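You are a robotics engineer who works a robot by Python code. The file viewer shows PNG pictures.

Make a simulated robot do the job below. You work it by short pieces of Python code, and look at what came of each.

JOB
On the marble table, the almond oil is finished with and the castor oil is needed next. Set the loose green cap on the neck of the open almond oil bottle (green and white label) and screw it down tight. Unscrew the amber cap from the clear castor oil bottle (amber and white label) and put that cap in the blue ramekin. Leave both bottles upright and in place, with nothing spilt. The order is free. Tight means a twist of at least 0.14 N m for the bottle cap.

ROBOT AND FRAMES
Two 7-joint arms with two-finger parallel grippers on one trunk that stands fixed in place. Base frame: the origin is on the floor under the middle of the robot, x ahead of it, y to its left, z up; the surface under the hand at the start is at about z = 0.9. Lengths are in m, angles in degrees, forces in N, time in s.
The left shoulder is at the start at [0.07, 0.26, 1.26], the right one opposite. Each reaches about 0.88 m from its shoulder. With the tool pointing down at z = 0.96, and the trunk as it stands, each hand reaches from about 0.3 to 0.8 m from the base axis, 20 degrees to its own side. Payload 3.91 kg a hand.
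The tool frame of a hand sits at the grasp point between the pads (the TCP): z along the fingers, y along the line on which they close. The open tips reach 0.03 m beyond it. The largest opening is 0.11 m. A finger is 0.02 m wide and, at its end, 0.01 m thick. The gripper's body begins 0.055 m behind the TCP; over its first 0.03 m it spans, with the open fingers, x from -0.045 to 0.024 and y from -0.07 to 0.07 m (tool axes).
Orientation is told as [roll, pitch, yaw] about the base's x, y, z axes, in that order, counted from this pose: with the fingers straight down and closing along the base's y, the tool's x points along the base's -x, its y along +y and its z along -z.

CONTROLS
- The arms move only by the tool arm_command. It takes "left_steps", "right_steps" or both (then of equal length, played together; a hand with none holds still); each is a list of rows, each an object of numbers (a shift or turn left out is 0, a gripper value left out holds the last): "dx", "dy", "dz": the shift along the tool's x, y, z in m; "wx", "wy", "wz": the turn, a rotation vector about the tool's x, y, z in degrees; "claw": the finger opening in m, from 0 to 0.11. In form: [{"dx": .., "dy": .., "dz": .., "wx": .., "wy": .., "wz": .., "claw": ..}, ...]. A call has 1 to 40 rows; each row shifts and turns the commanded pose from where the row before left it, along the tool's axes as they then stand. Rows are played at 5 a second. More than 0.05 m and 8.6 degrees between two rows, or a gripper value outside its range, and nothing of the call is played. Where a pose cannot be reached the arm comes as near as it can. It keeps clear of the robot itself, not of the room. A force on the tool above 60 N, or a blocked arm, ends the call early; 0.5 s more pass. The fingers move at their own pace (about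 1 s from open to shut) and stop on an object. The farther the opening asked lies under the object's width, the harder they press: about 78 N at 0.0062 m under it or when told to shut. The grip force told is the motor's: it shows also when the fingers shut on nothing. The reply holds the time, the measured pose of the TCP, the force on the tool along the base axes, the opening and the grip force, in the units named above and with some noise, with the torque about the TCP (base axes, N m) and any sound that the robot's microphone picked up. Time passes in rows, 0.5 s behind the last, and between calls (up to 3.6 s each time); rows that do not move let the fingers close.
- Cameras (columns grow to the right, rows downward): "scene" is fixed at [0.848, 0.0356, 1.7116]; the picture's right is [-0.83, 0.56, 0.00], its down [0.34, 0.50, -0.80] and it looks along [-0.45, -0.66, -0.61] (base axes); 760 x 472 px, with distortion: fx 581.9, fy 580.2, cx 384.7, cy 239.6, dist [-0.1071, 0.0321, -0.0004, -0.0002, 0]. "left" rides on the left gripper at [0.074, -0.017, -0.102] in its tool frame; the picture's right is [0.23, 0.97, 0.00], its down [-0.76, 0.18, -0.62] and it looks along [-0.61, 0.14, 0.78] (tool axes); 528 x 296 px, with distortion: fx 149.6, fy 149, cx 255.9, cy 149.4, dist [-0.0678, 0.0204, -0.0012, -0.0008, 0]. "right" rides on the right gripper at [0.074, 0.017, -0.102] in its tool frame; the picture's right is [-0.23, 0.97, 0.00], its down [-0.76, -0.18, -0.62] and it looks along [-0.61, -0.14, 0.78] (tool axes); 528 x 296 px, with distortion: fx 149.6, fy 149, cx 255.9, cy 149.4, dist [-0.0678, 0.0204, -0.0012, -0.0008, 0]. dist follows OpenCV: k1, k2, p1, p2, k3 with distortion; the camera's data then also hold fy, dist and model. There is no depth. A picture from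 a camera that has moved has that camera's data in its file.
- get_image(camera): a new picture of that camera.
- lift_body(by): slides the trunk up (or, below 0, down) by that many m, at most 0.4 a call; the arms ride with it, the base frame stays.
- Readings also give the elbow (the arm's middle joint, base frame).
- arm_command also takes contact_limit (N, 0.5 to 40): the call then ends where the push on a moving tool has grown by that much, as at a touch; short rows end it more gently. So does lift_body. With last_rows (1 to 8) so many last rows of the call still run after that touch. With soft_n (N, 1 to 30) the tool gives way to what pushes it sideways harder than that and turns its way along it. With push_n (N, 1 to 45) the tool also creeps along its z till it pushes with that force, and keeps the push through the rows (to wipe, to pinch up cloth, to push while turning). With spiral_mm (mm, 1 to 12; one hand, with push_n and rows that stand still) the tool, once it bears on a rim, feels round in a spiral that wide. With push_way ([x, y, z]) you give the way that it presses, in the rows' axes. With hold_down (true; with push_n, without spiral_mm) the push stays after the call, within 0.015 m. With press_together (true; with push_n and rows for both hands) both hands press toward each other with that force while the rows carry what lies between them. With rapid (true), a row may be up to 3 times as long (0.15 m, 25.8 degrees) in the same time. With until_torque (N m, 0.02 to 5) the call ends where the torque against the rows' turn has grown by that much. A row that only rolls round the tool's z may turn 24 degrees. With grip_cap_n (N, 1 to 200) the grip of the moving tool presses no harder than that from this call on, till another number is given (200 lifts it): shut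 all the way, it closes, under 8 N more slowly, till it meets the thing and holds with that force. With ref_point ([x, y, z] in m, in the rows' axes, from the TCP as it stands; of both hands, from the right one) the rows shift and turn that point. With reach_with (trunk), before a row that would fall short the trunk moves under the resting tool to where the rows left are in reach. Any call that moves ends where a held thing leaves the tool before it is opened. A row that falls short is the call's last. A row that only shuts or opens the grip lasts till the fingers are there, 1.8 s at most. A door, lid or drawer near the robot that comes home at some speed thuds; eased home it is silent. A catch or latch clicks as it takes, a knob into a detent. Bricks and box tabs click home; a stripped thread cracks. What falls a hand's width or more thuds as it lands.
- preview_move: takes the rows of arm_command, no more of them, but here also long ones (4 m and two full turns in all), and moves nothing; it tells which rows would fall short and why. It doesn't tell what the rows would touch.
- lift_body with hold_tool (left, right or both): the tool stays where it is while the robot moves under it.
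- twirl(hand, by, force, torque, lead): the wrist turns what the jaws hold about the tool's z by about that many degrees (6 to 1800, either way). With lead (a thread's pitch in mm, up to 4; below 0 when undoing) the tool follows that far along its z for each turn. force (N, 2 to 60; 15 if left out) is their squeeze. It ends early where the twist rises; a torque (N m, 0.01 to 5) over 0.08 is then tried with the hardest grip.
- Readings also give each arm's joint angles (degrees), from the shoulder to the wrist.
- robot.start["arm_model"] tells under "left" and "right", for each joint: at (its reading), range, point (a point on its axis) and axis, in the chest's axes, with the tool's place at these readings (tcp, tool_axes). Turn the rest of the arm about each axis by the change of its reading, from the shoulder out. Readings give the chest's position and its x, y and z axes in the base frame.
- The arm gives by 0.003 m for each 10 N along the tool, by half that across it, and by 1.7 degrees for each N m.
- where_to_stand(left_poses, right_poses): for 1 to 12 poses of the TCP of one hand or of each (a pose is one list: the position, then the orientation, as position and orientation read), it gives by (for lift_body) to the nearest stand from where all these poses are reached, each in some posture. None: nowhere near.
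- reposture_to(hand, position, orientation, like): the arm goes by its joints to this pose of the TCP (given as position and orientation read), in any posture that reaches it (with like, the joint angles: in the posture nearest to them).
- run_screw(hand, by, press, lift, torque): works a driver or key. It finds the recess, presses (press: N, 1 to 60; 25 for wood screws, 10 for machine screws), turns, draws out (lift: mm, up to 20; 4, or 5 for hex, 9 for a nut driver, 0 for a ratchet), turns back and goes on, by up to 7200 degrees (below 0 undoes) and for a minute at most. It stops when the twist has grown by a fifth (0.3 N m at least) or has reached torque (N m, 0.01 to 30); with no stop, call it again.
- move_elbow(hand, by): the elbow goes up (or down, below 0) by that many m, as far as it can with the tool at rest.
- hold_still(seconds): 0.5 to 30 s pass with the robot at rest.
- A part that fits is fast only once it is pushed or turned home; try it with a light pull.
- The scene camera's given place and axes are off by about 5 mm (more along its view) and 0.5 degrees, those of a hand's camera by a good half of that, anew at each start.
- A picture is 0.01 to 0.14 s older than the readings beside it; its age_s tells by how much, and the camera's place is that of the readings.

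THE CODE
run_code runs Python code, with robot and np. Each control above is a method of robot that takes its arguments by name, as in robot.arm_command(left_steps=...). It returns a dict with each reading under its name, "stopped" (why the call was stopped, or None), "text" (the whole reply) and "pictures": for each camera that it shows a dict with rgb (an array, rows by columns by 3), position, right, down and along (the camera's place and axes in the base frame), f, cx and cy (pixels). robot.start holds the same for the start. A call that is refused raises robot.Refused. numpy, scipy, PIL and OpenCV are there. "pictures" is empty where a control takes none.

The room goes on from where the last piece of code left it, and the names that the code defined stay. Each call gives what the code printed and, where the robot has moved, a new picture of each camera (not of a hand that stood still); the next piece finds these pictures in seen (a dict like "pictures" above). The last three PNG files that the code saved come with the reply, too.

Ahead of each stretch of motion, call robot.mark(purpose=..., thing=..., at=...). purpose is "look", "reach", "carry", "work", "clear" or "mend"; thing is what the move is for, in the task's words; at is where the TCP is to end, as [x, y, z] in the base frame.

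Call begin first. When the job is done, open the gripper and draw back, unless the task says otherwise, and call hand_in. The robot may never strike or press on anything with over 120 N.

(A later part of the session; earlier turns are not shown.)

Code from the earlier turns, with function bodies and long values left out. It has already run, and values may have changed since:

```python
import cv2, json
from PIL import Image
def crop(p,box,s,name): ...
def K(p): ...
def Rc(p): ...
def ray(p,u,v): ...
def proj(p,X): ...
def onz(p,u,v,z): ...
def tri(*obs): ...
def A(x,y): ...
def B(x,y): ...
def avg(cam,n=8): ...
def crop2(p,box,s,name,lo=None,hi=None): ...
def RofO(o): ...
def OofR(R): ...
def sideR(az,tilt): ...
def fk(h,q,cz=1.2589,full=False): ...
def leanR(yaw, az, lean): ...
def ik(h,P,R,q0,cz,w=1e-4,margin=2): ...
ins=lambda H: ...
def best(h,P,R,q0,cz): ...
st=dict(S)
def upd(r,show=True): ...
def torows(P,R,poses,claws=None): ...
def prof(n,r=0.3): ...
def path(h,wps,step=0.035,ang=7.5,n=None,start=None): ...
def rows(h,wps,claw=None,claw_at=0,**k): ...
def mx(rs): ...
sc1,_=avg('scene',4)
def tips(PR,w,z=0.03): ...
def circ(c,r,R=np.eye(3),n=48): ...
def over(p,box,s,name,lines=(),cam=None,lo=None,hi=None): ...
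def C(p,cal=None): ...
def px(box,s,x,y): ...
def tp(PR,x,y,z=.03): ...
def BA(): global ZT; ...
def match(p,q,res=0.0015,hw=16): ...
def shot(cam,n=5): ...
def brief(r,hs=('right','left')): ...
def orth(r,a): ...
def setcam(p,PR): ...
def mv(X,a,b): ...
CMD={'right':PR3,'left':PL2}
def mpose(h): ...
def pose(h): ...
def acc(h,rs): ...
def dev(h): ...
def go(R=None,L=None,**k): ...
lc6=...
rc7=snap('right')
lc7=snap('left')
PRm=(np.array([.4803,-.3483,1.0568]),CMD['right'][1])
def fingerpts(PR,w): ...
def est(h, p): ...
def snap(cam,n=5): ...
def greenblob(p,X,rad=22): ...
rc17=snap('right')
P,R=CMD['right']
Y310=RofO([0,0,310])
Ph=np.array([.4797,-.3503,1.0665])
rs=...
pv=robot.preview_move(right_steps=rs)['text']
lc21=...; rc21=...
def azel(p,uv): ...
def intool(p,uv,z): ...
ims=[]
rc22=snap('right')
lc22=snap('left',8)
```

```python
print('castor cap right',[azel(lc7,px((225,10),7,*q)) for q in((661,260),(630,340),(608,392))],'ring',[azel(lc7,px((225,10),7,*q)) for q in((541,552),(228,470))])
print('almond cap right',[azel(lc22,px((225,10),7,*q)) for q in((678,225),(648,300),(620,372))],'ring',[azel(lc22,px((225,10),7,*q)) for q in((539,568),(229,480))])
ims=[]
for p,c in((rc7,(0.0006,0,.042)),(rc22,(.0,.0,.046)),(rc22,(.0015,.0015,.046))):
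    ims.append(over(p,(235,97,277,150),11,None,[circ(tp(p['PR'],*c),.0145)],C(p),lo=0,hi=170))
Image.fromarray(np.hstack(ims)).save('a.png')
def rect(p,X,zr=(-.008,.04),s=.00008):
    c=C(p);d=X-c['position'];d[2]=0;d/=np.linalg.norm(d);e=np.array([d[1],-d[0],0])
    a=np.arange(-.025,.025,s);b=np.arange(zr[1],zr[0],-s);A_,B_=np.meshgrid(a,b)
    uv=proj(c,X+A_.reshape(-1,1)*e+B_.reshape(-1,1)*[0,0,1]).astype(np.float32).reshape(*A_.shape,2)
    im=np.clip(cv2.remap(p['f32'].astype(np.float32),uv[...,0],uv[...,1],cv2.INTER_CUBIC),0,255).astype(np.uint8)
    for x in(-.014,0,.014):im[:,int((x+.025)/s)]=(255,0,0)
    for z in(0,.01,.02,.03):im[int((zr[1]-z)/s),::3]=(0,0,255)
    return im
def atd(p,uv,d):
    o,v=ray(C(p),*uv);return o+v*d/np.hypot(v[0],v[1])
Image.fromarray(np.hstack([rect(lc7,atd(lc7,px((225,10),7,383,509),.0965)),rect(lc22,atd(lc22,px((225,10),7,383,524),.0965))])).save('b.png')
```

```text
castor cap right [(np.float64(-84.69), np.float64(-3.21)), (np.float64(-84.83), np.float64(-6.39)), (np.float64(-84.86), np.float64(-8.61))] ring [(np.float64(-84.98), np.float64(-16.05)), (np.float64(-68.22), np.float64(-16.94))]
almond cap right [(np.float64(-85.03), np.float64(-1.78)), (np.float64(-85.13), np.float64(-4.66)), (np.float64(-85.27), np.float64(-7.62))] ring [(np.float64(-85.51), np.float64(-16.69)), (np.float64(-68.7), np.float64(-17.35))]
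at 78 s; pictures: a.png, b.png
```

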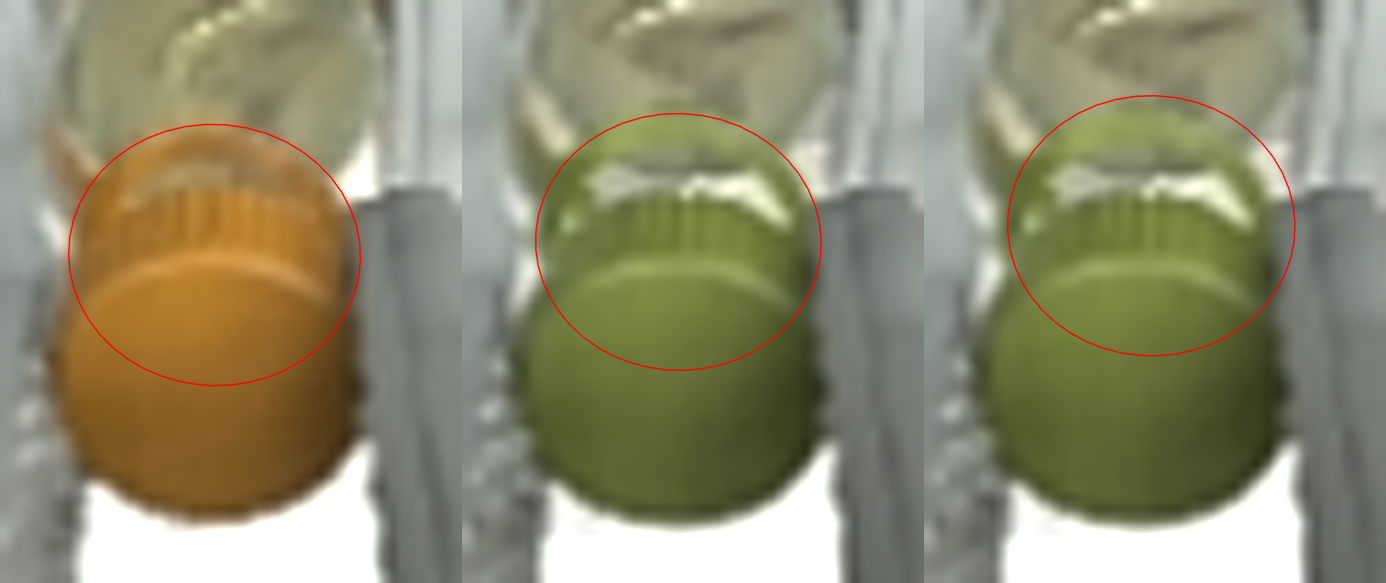

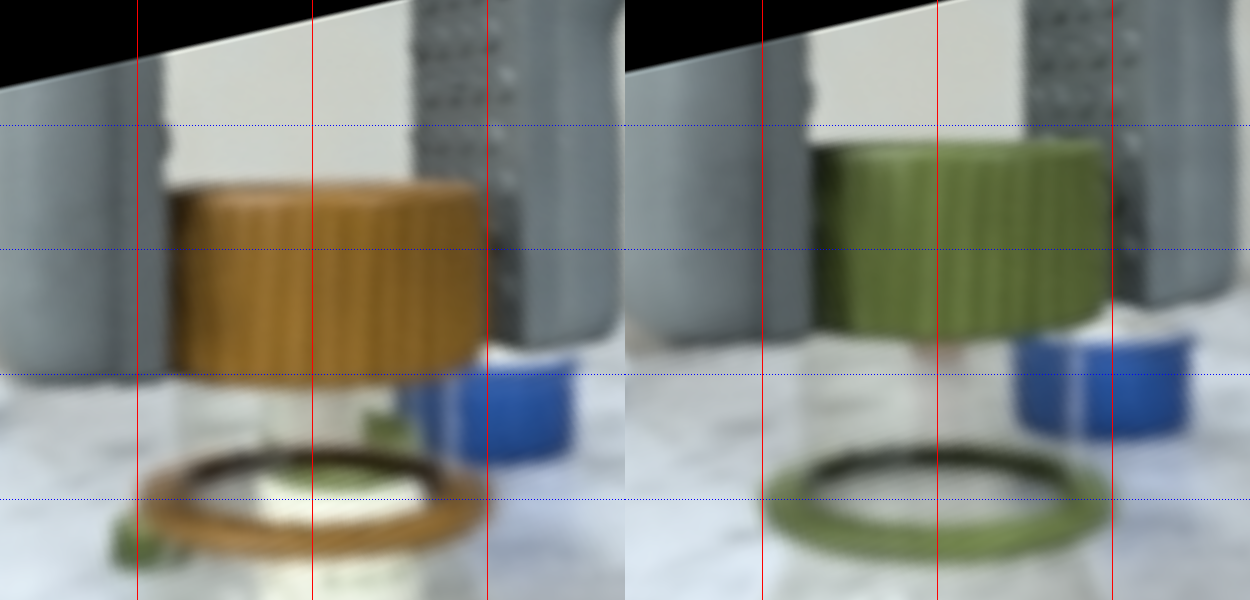

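```python
r=go(R=[dict(dx=.0004,dz=.001)]+[dict(dz=.0012)]*10+[dict(),dict()],contact_limit=6)
rc23=snap('right');lc23=snap('left',8);print(rc23['PR'][0],lc23['PR'][0])
ringuv=px((225,10),7,383,524)
Image.fromarray(np.hstack([rect(lc6,atd(lc6,px((225,10),7,383,509),.0965)),rect(lc23,atd(lc23,ringuv,.0965))])).save('b.png')
```

```text
clock: 80.5
left_position: [0.482, -0.3503, 0.961]
left_orientation: [2.0, 85.3, 116.8]
left_ft_force: [0.1, 0.4, -0.6]
left_ft_torque: [-0.13, 0.01, 0.02]
left_gripper_width: 0.0402
left_grasp_force: 44.7
left_joint angles: [66.5, -15.0, -91.6, 80.0, 7.5, -29.6, -113.9]
right_position: [0.4807, -0.349, 1.0492]
right_orientation: [0.0, -0.1, -50.2]
right_ft_force: [0.5, 0.2, 1.4]
right_ft_torque: [0.1, 0.05, -0.05]
right_gripper_width: 0.0275
right_grasp_force: 38.0
right_joint angles: [-34.0, 143.4, 37.9, 110.2, -63.8, 35.1, -158.3]
right joints allow a turn about the tool's z of: [330.0, -10.0]
chest position: [0.0002, -0.0005, 1.1205]
stopped in row 11 (right hand): the force on the tool changed by as much as was asked; the commanded pose now lies on the row's line, as far along as the tool got
stopped: stopped in row 11 (right hand): the force on the tool changed by as much as was asked; the commanded pose now lies on the row's line, as far along as the tool got
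right meas-cmd mm [0. 0. 0.] deg [0. 0. 0.]
left meas-cmd mm [ 1.  -0.8 -2.2] deg [-0.3  0.  -0.2]
[ 0.4805 -0.3494  1.0496] [ 0.4817 -0.3495  0.9603]
at 81 s; pictures: scene, right, b.png
```

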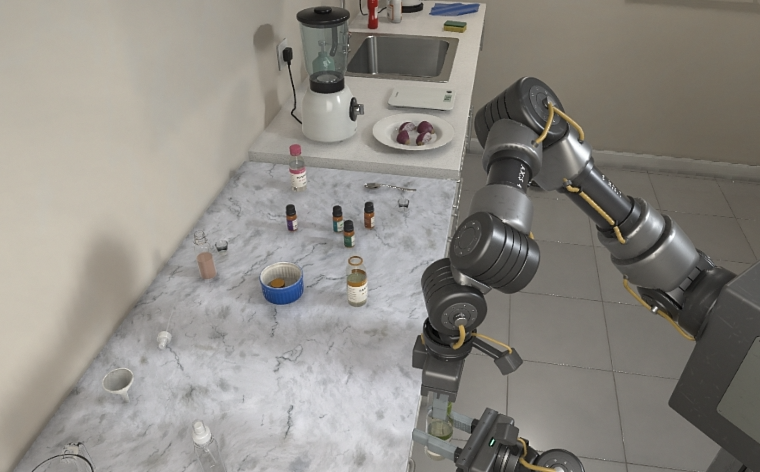

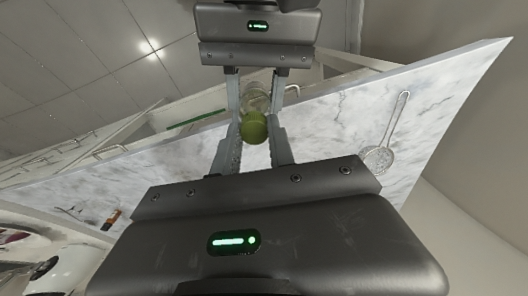

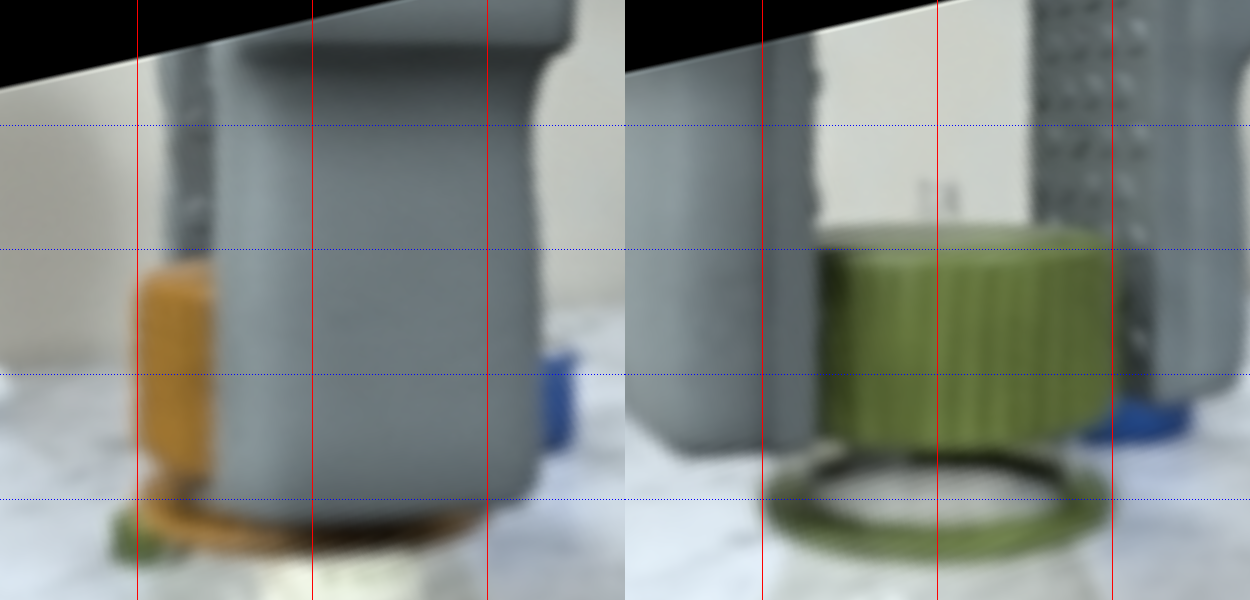

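```python
robot.mark(purpose='work',thing='green cap: screw it down tight',at=[.4806,-.3492,1.046])
r=go(R=[dict(wz=w) for w in [8,15]+[20]*7+[15,10]+[7]*19],push_n=4,until_torque=0.22,grip_cap_n=22)
rc24=snap('right');lc24=snap('left',8);print(rc24['PR'][0],lc24['PR'][0])
Image.fromarray(np.hstack([rect(lc6,atd(lc6,px((225,10),7,383,509),.0965)),rect(lc24,atd(lc24,ringuv,.0965))])).save('b.png')
Image.fromarray(np.hstack([over(p,(215,30,335,180),5,None) for p in(lc23,lc24)])).save('a.png')
```

```text
clock: 85.7
left_position: [0.4808, -0.3506, 0.9596]
left_orientation: [-1.6, 85.1, 113.2]
left_ft_force: [-1.1, 0.9, 0.5]
left_ft_torque: [-0.01, -0.06, 0.26]
left_gripper_width: 0.0401
left_grasp_force: 43.8
left_joint angles: [66.4, -15.1, -91.8, 79.9, 7.6, -29.7, -114.1]
right_position: [0.4798, -0.349, 1.0447]
right_orientation: [-0.3, -0.2, 45.4]
right_ft_force: [0.9, -0.7, 1.3]
right_ft_torque: [0.0, -0.01, -0.23]
right_gripper_width: 0.0275
right_grasp_force: 25.1
right_joint angles: [-39.9, 138.9, 49.1, 109.7, -74.0, 31.7, 104.4]
right joints allow a turn about the tool's z of: [70.0, -280.0]
chest position: [0.0, -0.0006, 1.1205]
stopped in row 23 (right hand): the torque grew by the amount asked; the commanded pose is now the measured one
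stopped: stopped in row 23 (right hand): the torque grew by the amount asked; the commanded pose is now the measured one
right meas-cmd mm [0. 0. 0.] deg [0. 0. 0.]
left meas-cmd mm [-0.2 -1.1 -3.6] deg [-0.  -0.2 -0.2]
[ 0.48   -0.3488  1.0441] [ 0.4803 -0.3506  0.9591]
at 86 s; pictures: scene, right, left, b.png, a.png
```

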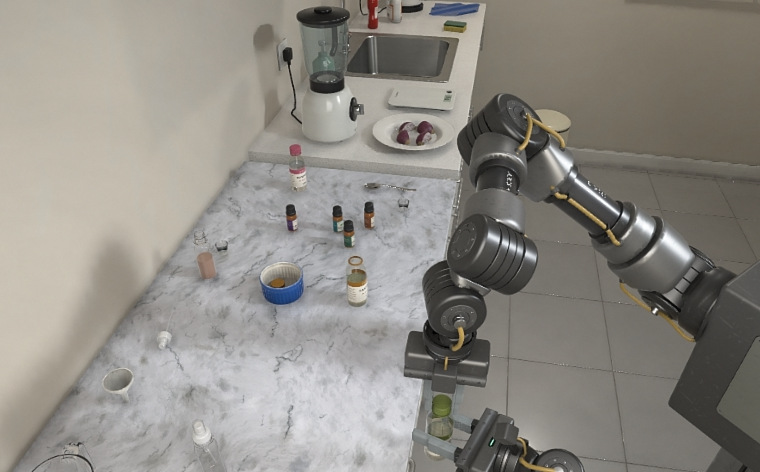

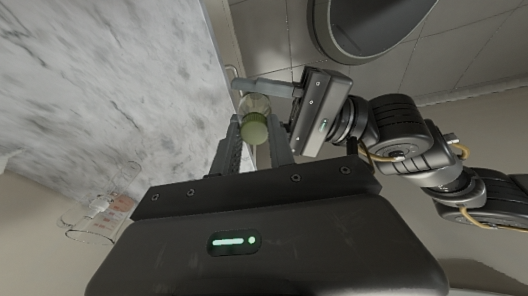

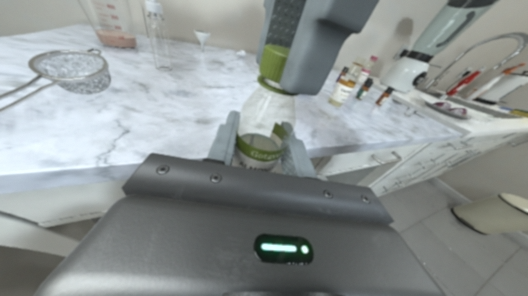

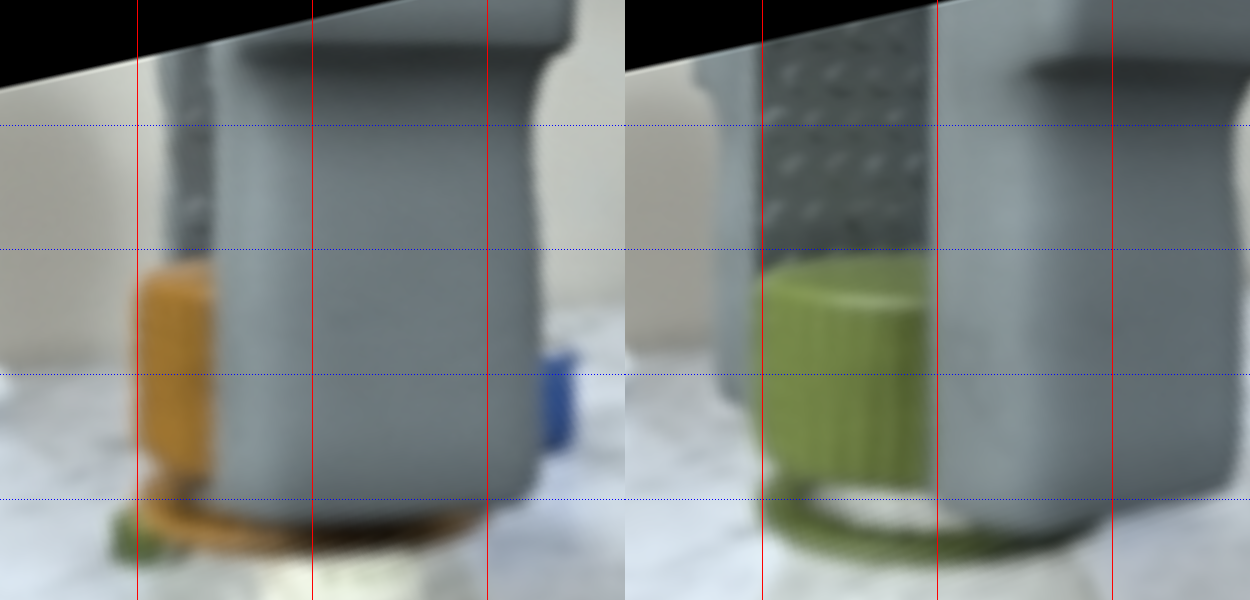

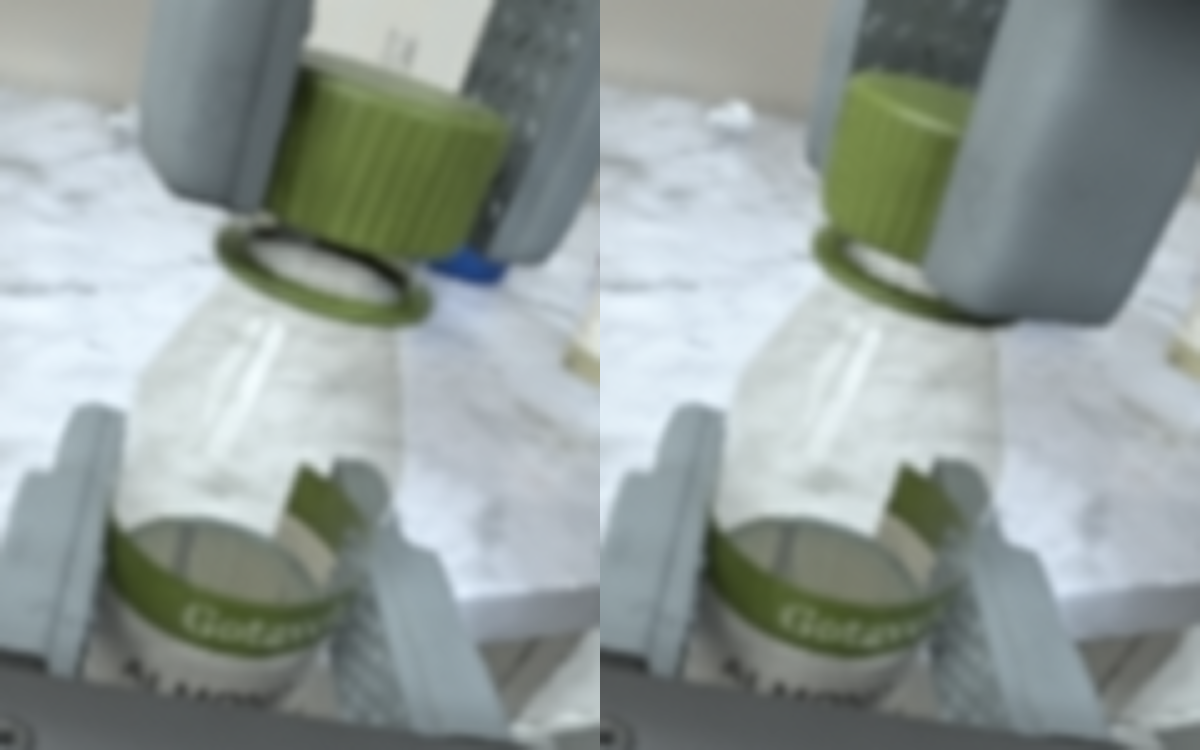

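```python
robot.mark(purpose='work',thing='green cap: snug it and read the twist',at=[.48,-.349,1.0445])
r=go(R=[dict(wz=1.0)]*3+[dict(),dict()],grip_cap_n=35)
```

```text
clock: 87.1
left_position: [0.4808, -0.3505, 0.9594]
left_orientation: [-0.9, 85.1, 113.0]
left_ft_force: [-0.4, 0.3, -0.6]
left_mean force: [-0.13, -0.31, 0.2]
left_ft_torque: [-0.02, -0.02, -0.26]
left_gripper_width: 0.0401
left_grasp_force: 43.5
left_joint angles: [66.7, -14.8, -91.7, 79.8, 6.9, -28.5, -113.6]
right_position: [0.48, -0.3489, 1.0445]
right_orientation: [-0.3, -0.2, 43.2]
right_ft_force: [-0.4, -0.9, 0.3]
right_mean force: [0.18, 0.36, -0.5]
right_ft_torque: [0.01, 0.04, 0.22]
right_gripper_width: 0.0273
right_grasp_force: 30.9
right_joint angles: [-39.1, 139.5, 47.5, 109.8, -72.6, 32.1, 106.9]
right joints allow a turn about the tool's z of: [60.0, -280.0]
chest position: [0.0003, -0.0007, 1.1203]
stopped: None
right meas-cmd mm [ 0.2  0.1 -0.2] deg [-0.   0.   0.8]
left meas-cmd mm [-0.2 -1.  -3.8] deg [-0.1 -0.1 -1.1]
at 87 s; pictures: scene
```

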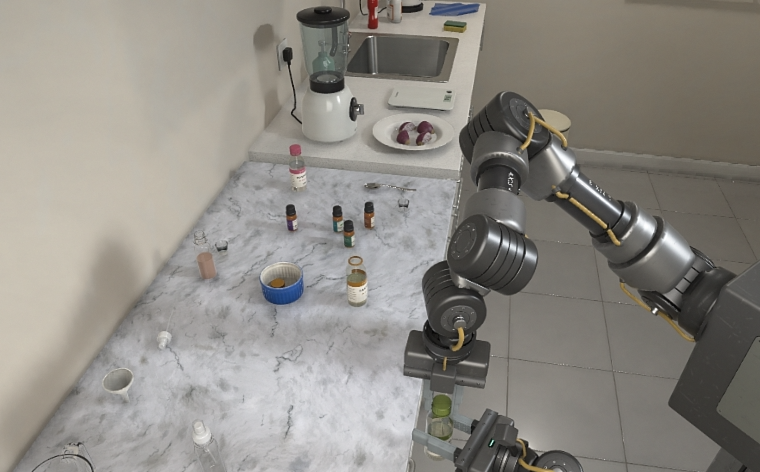

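```python
robot.mark(purpose='clear',thing='almond oil bottle: left hand lets go',at=[.4808,-.3505,.9594])
r=go(L=[dict(claw=.075),dict()])
CMD['right']=mpose('right');CMD['left']=mpose('left')
Ya=RofO([0,0,43]);Pp=np.array([.5238,-.5672,1.0475])
rs=rows('right',[([.498,-.392,1.06],Ya),([.515,-.45,1.066],Ya),([.5238,-.56,1.06],Ya),(Pp,Ya)],step=.022);print(mx(rs))
P,R=CMD['left'];ls=rows('left',[(P-.06*R[:,2],R)],n=8);ls+=[dict() for _ in range(len(rs)-8)]
pv=robot.preview_move(right_steps=rs,left_steps=ls)['text'];print(pv)
rc25=snap('right',2);over(rc25,(205,55,305,155),8,'a.png');
```

```text
clock: 88.3
left_position: [0.4806, -0.3501, 0.9594]
left_orientation: [-0.8, 85.1, 113.6]
left_ft_force: [-0.3, 0.5, -0.2]
left_mean force: [-0.01, -0.11, -0.06]
left_ft_torque: [0.02, 0.0, -0.01]
left_gripper_width: 0.0754
left_grasp_force: 0.0
left_joint angles: [66.5, -14.9, -91.7, 80.0, 7.2, -29.2, -113.8]
right_position: [0.4797, -0.3491, 1.0443]
right_orientation: [-0.4, -0.2, 43.0]
right_ft_force: [-0.6, -0.4, -0.4]
right_mean force: [0.08, 0.14, -0.73]
right_ft_torque: [0.01, -0.02, 0.01]
right_gripper_width: 0.0273
right_grasp_force: 30.7
right_joint angles: [-39.1, 139.4, 47.5, 109.9, -72.6, 32.1, 107.0]
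left joints allow a turn about the tool's z of: [100.0, -60.0]
chest position: [0.0002, -0.0006, 1.1203]
stopped: None
right meas-cmd mm [-0.1 -0.1 -0.4] deg [-0.1 -0.1  0.6]
left meas-cmd mm [-0.4 -0.6 -3.8] deg [-0.1 -0.1 -0.6]
(15, np.float64(0.021416244844127484), np.float64(0.17679665093909172))
every row is in reach
at 88 s; pictures: scene, left, a.png
```

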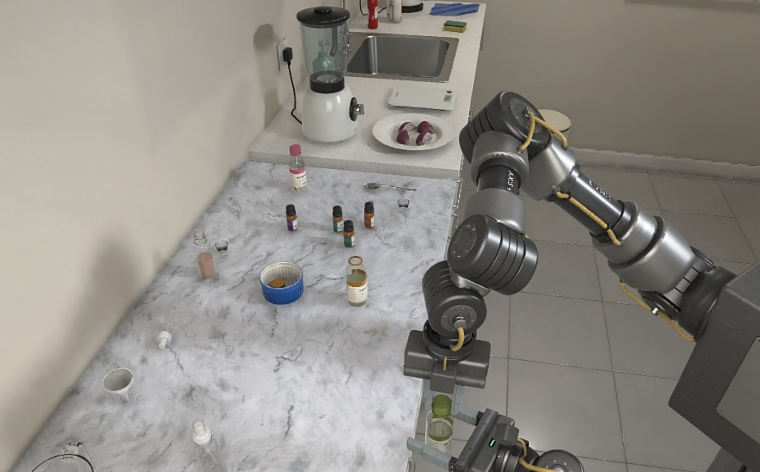

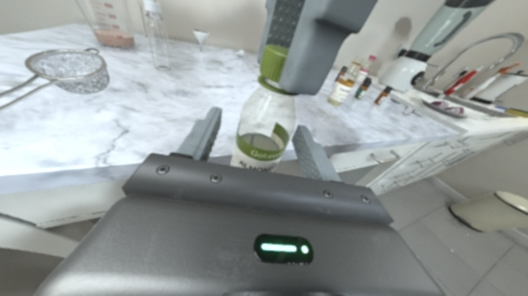

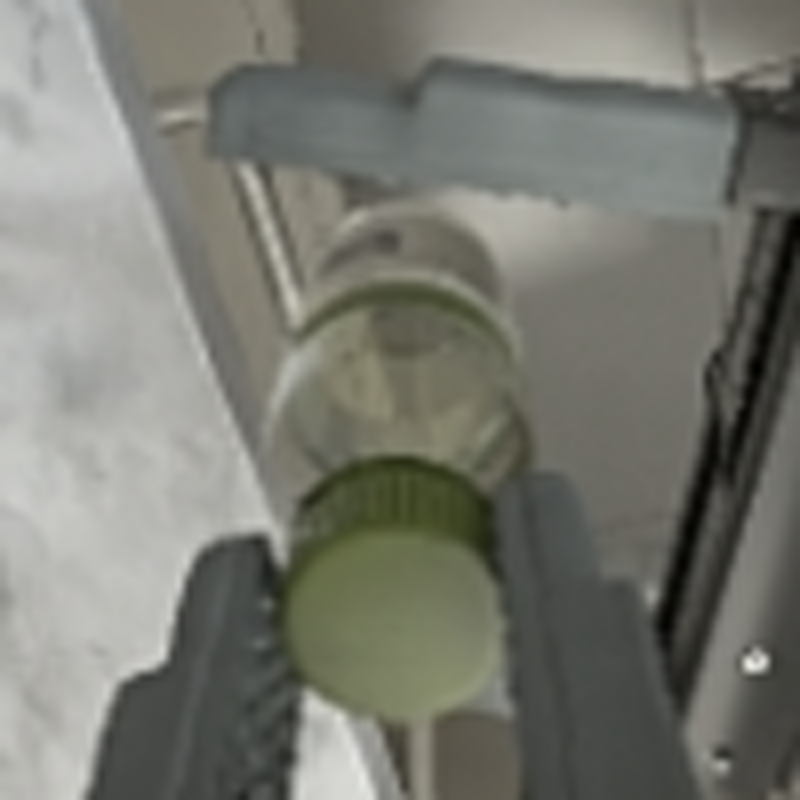

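```python
rs=rows('right',[([.487,-.365,1.057],Ya),([.515,-.45,1.067],Ya),([.5238,-.56,1.06],Ya),(Pp,Ya)],step=.022)
ls=ls[:8]+[dict() for _ in range(len(rs)-8)]
robot.mark(purpose='carry',thing='closed almond oil bottle, back to its place',at=[.5238,-.5672,1.0424])
r=go(R=rs,L=ls)
if not r['stopped']:
    r=go(R=[dict(dz=.0015)]*2+[dict(dz=.001)]*7+[dict(),dict()],contact_limit=3)
sc26=snap('scene')
Image.fromarray(np.hstack([over(p,(320,310,365,392),11,None) for p in(sc1,sc26)])).save('b.png')
```

```text
clock: 91.6
left_position: [0.458, -0.2957, 0.9644]
left_orientation: [-0.9, 85.1, 113.6]
left_ft_force: [1.8, 0.6, 0.6]
left_ft_torque: [-0.03, -0.03, 0.01]
left_gripper_width: 0.0754
left_grasp_force: 0.1
left_joint angles: [66.2, -6.7, -92.6, 95.2, 9.0, -36.1, -115.8]
right_position: [0.5241, -0.5664, 1.0477]
right_orientation: [-0.2, -0.2, 43.2]
right_ft_force: [-0.3, 0.0, -0.4]
right_ft_torque: [0.04, -0.02, 0.02]
right_gripper_width: 0.0273
right_grasp_force: 30.5
right_joint angles: [-39.5, 138.8, 19.4, 72.0, -71.3, 43.2, 61.8]
left joints allow a turn about the tool's z of: [100.0, -110.0]
right joints allow a turn about the tool's z of: [110.0, -250.0]
chest position: [0.0002, -0.0002, 1.1206]
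stopped: None
right meas-cmd mm [0.3 0.8 0.2] deg [-0.  -0.3  0.2]
left meas-cmd mm [ 2.1 -0.  -0.1] deg [ 0.  -0.   0.1]
clock: 93.5
left_position: [0.4579, -0.2954, 0.9644]
left_orientation: [-0.8, 85.1, 113.6]
left_ft_force: [-0.9, 0.3, 0.4]
left_ft_torque: [0.0, -0.01, 0.02]
left_gripper_width: 0.0754
left_grasp_force: 0.0
left_joint angles: [66.2, -6.7, -92.6, 95.2, 9.1, -36.1, -115.8]
right_position: [0.5245, -0.5658, 1.0434]
right_orientation: [-0.2, -0.2, 43.2]
right_ft_force: [0.4, -1.0, 1.7]
right_ft_torque: [0.0, 0.0, 0.02]
right_gripper_width: 0.0273
right_grasp_force: 30.4
right_joint angles: [-40.0, 138.4, 19.7, 72.4, -70.8, 42.6, 62.3]
right joints allow a turn about the tool's z of: [110.0, -250.0]
chest position: [0.0, 0.0001, 1.1206]
stopped in row 7 (right hand): the force on the tool changed by as much as was asked; the commanded pose now lies on the row's line, as far along as the tool got
stopped: stopped in row 7 (right hand): the force on the tool changed by as much as was asked; the commanded pose now lies on the row's line, as far along as the tool got
right meas-cmd mm [0. 0. 0.] deg [0. 0. 0.]
left meas-cmd mm [ 2.   0.3 -0.1] deg [-0. -0. -0.]
at 93 s; pictures: scene, right, left, b.png
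```

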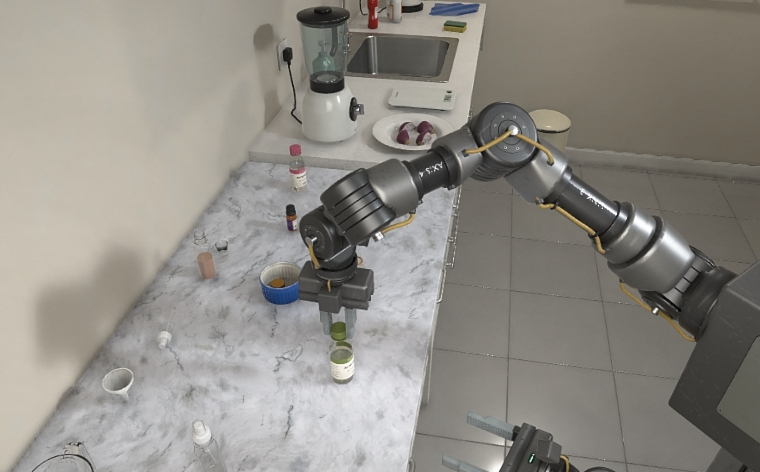

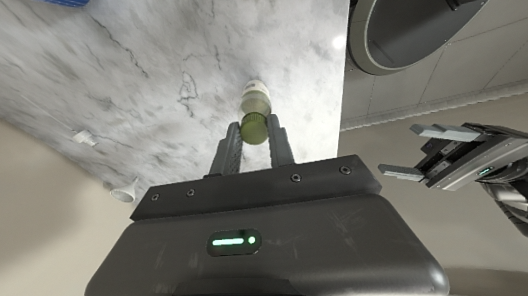

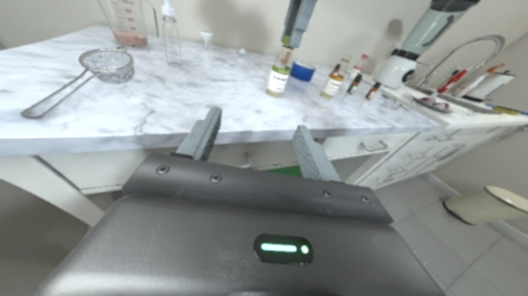

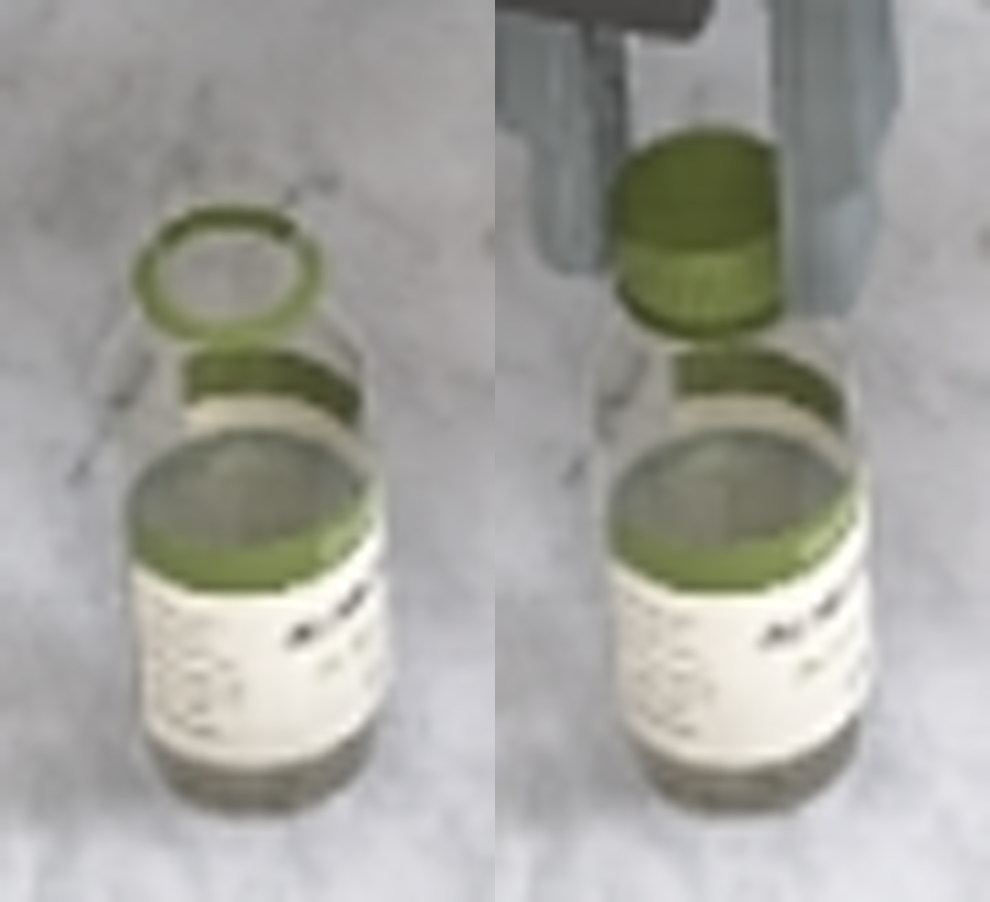

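```python
P,R=CMD['right'];Pe=np.array([.44,-.50,1.135])
rs=rows('right',[(P+[0,0,.026],R),([.51,-.555,1.095],R),(Pe,R)],step=.03)
pv=robot.preview_move(right_steps=rs)['text'];print(pv)
robot.mark(purpose='clear',thing='almond oil bottle',at=Pe.tolist())
r=go(R=[dict(claw=.055),dict()]+rs)
sc27=snap('scene');lc27=snap('left')
Image.fromarray(np.hstack([over(p,(90,135,420,472),3,None) for p in(sc1,sc27)])).save('a.png')
Image.fromarray(np.hstack([over(p,(250,235,380,392),6,None) for p in(sc1,sc27)])).save('b.png')
over(lc27,(250,25,380,110),8,'c.png');
```

```text
every row is in reach
clock: 96.1
left_position: [0.4581, -0.2954, 0.9644]
left_orientation: [-0.8, 85.0, 113.7]
left_ft_force: [0.1, -0.7, 0.5]
left_ft_torque: [0.04, 0.01, -0.02]
left_gripper_width: 0.0754
left_grasp_force: 0.1
left_joint angles: [66.3, -6.7, -92.5, 95.3, 8.9, -36.2, -115.7]
right_position: [0.4391, -0.5007, 1.1351]
right_orientation: [-0.3, -0.2, 43.2]
right_ft_force: [-0.5, 0.4, -0.2]
right_ft_torque: [0.03, 0.02, 0.02]
right_gripper_width: 0.0554
right_grasp_force: 0.2
right_joint angles: [-16.5, 140.5, 15.8, 95.4, -74.9, 46.4, 73.8]
right joints allow a turn about the tool's z of: [100.0, -250.0]
chest position: [0.0001, -0.0017, 1.1195]
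stopped: None
right meas-cmd mm [-0.9 -0.7  0.1] deg [-0.1 -0.1 -0. ]
left meas-cmd mm [ 2.2  0.3 -0.1] deg [0.1 0.  0.1]
at 96 s; pictures: scene, right, a.png, b.png, c.png
```

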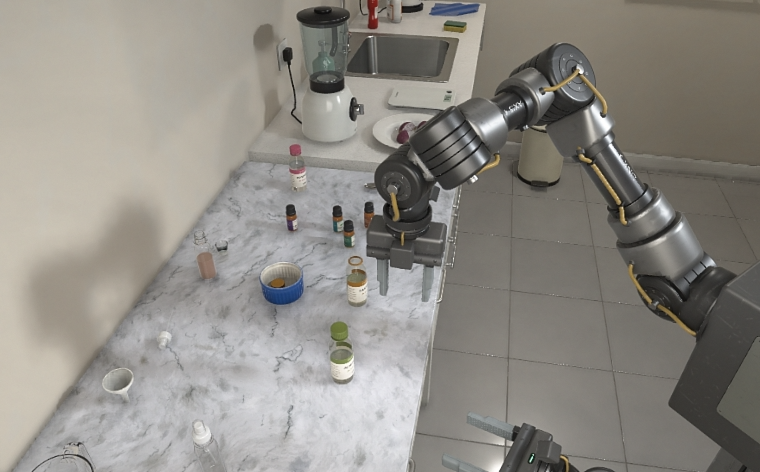

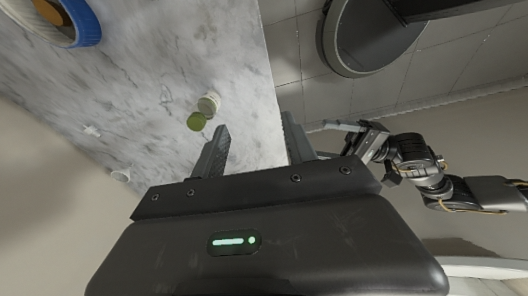

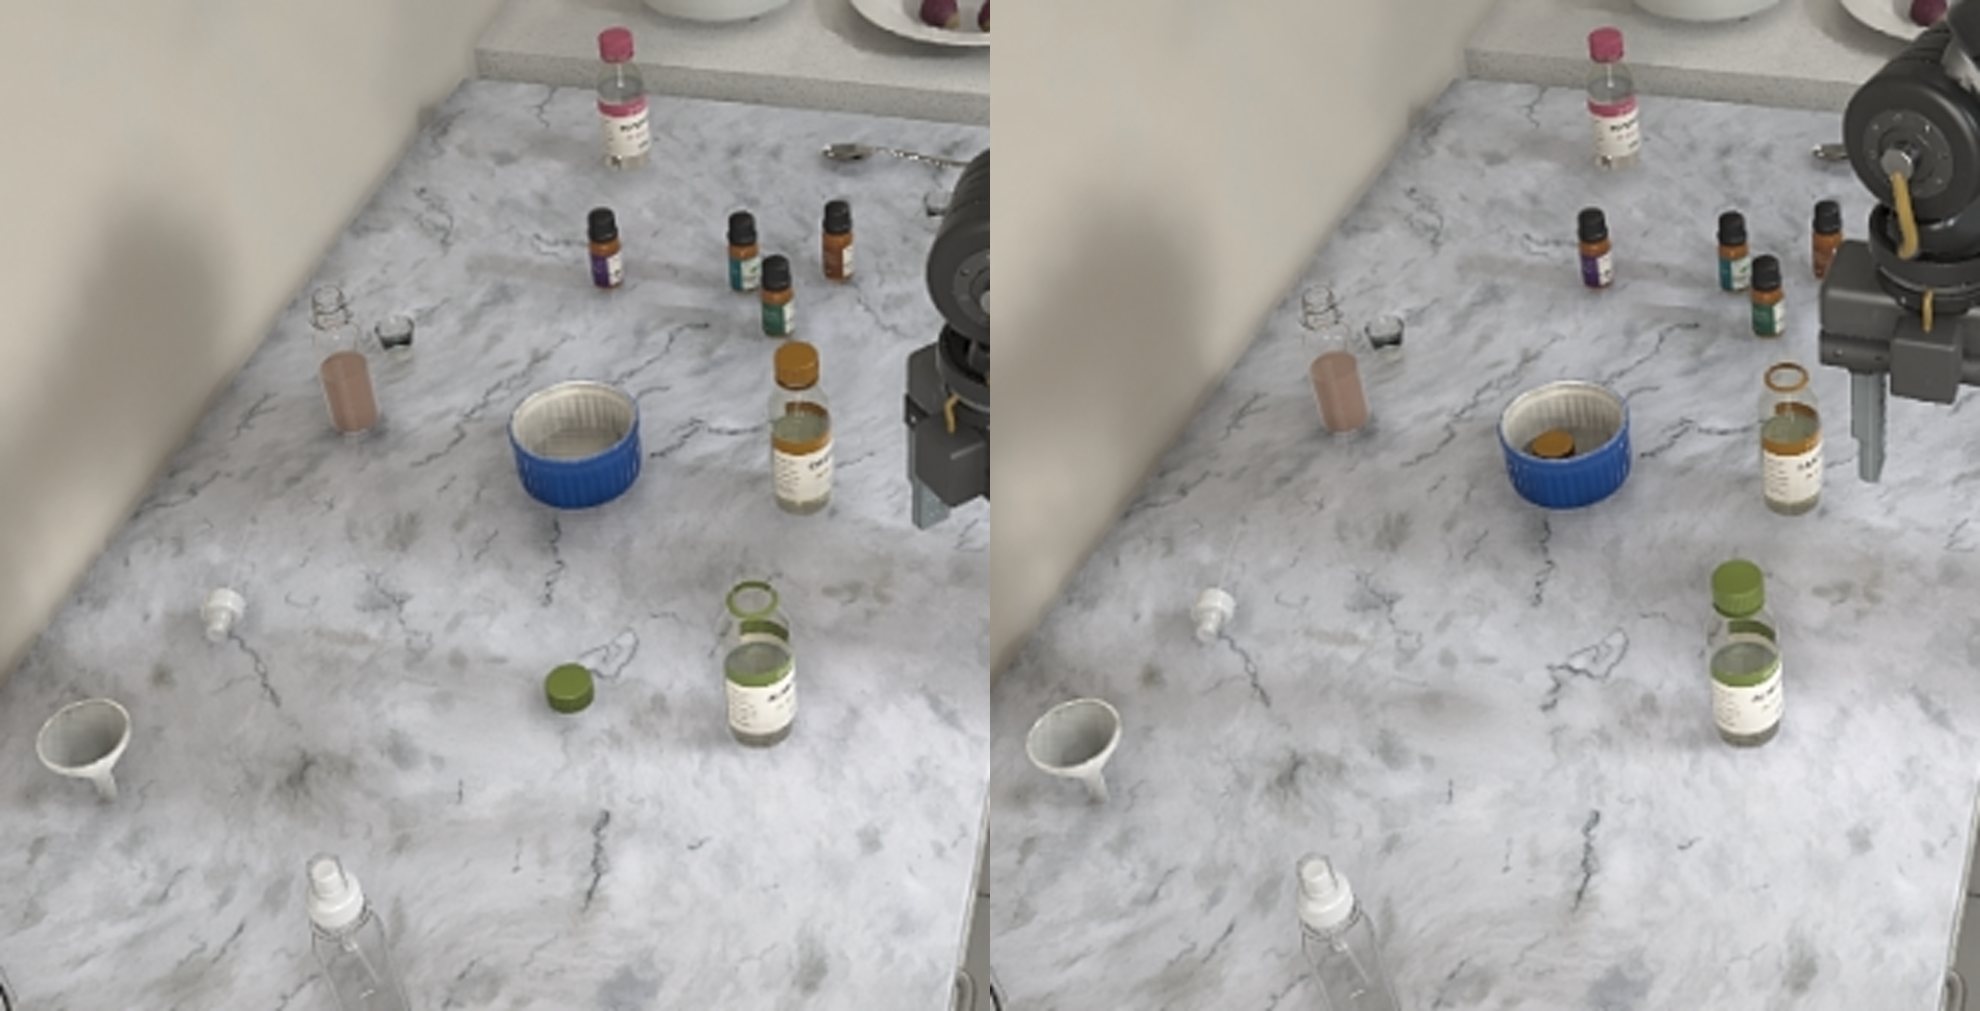

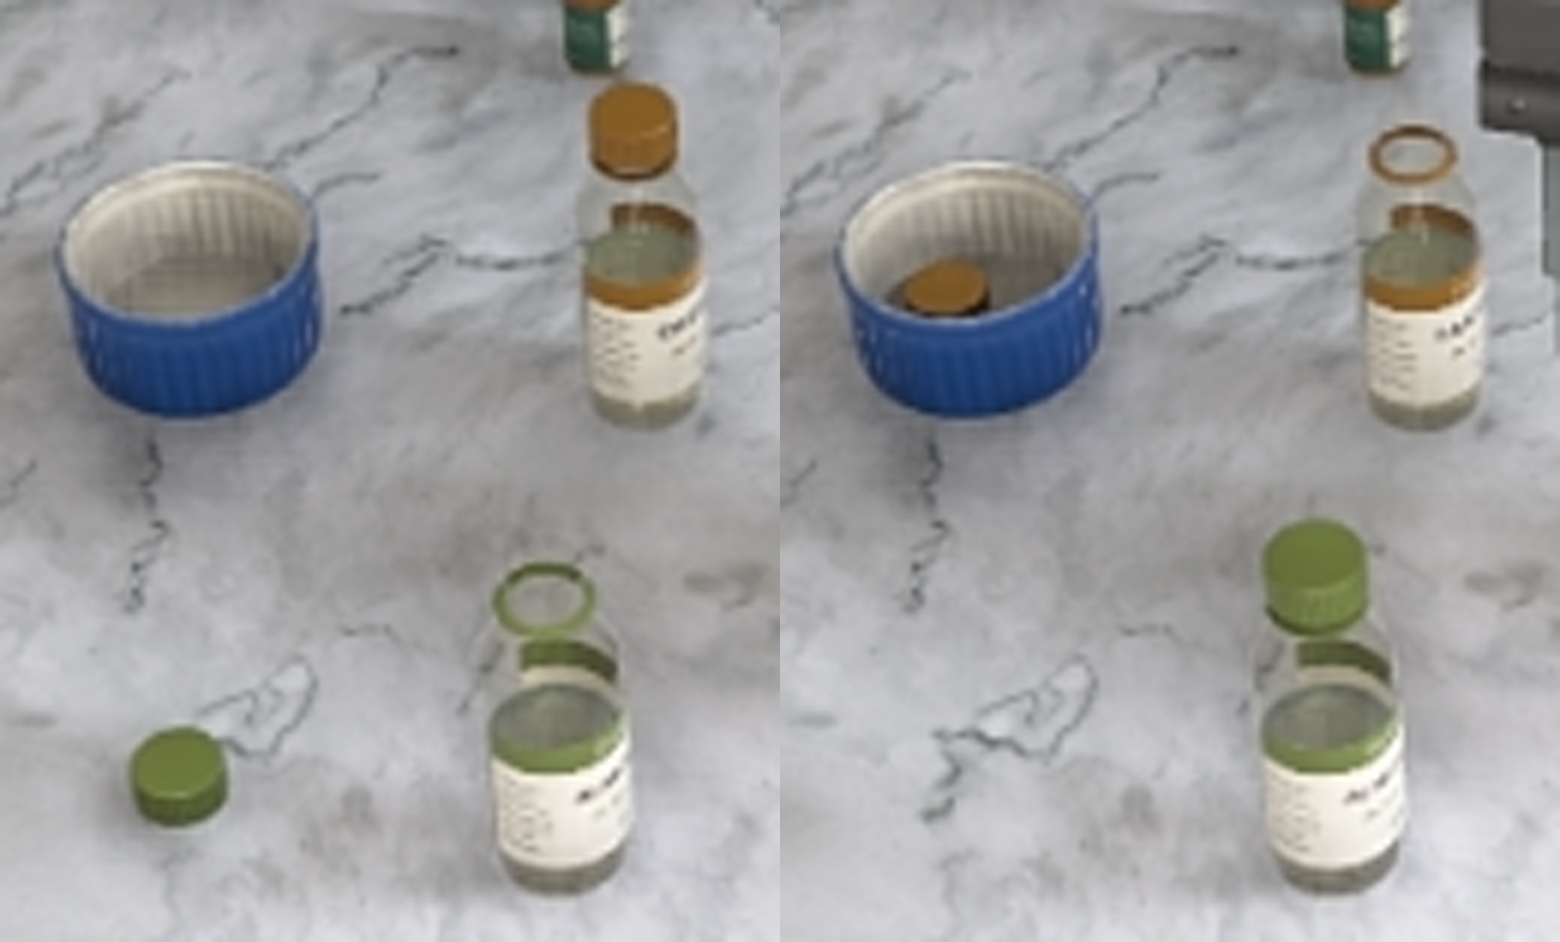

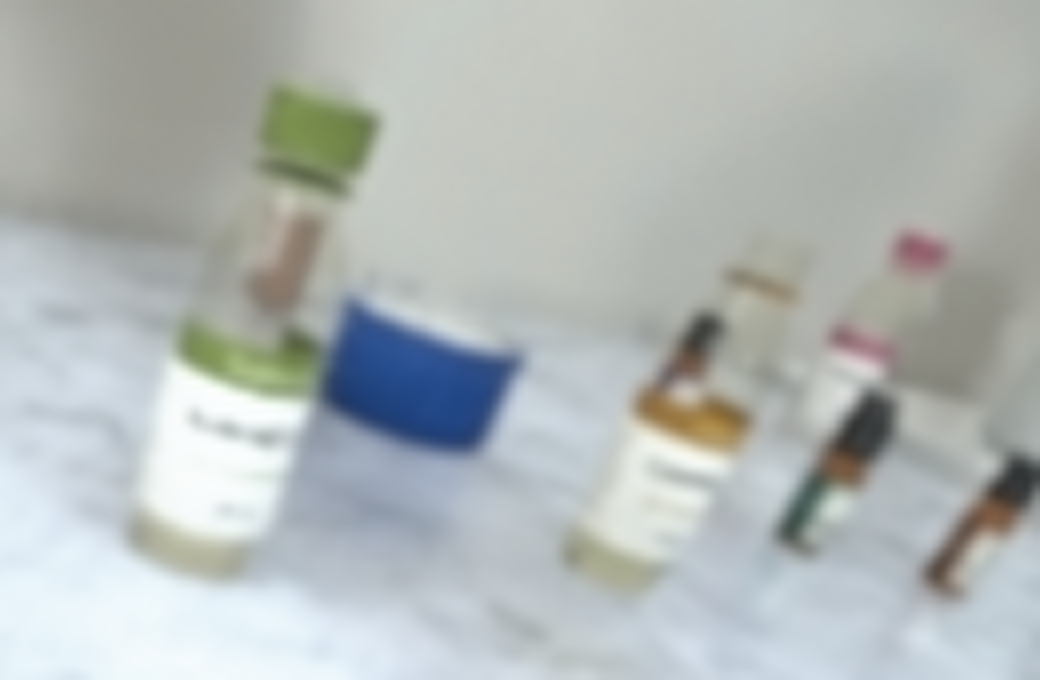

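Request:
hand_in()

```text
Handed in.
```

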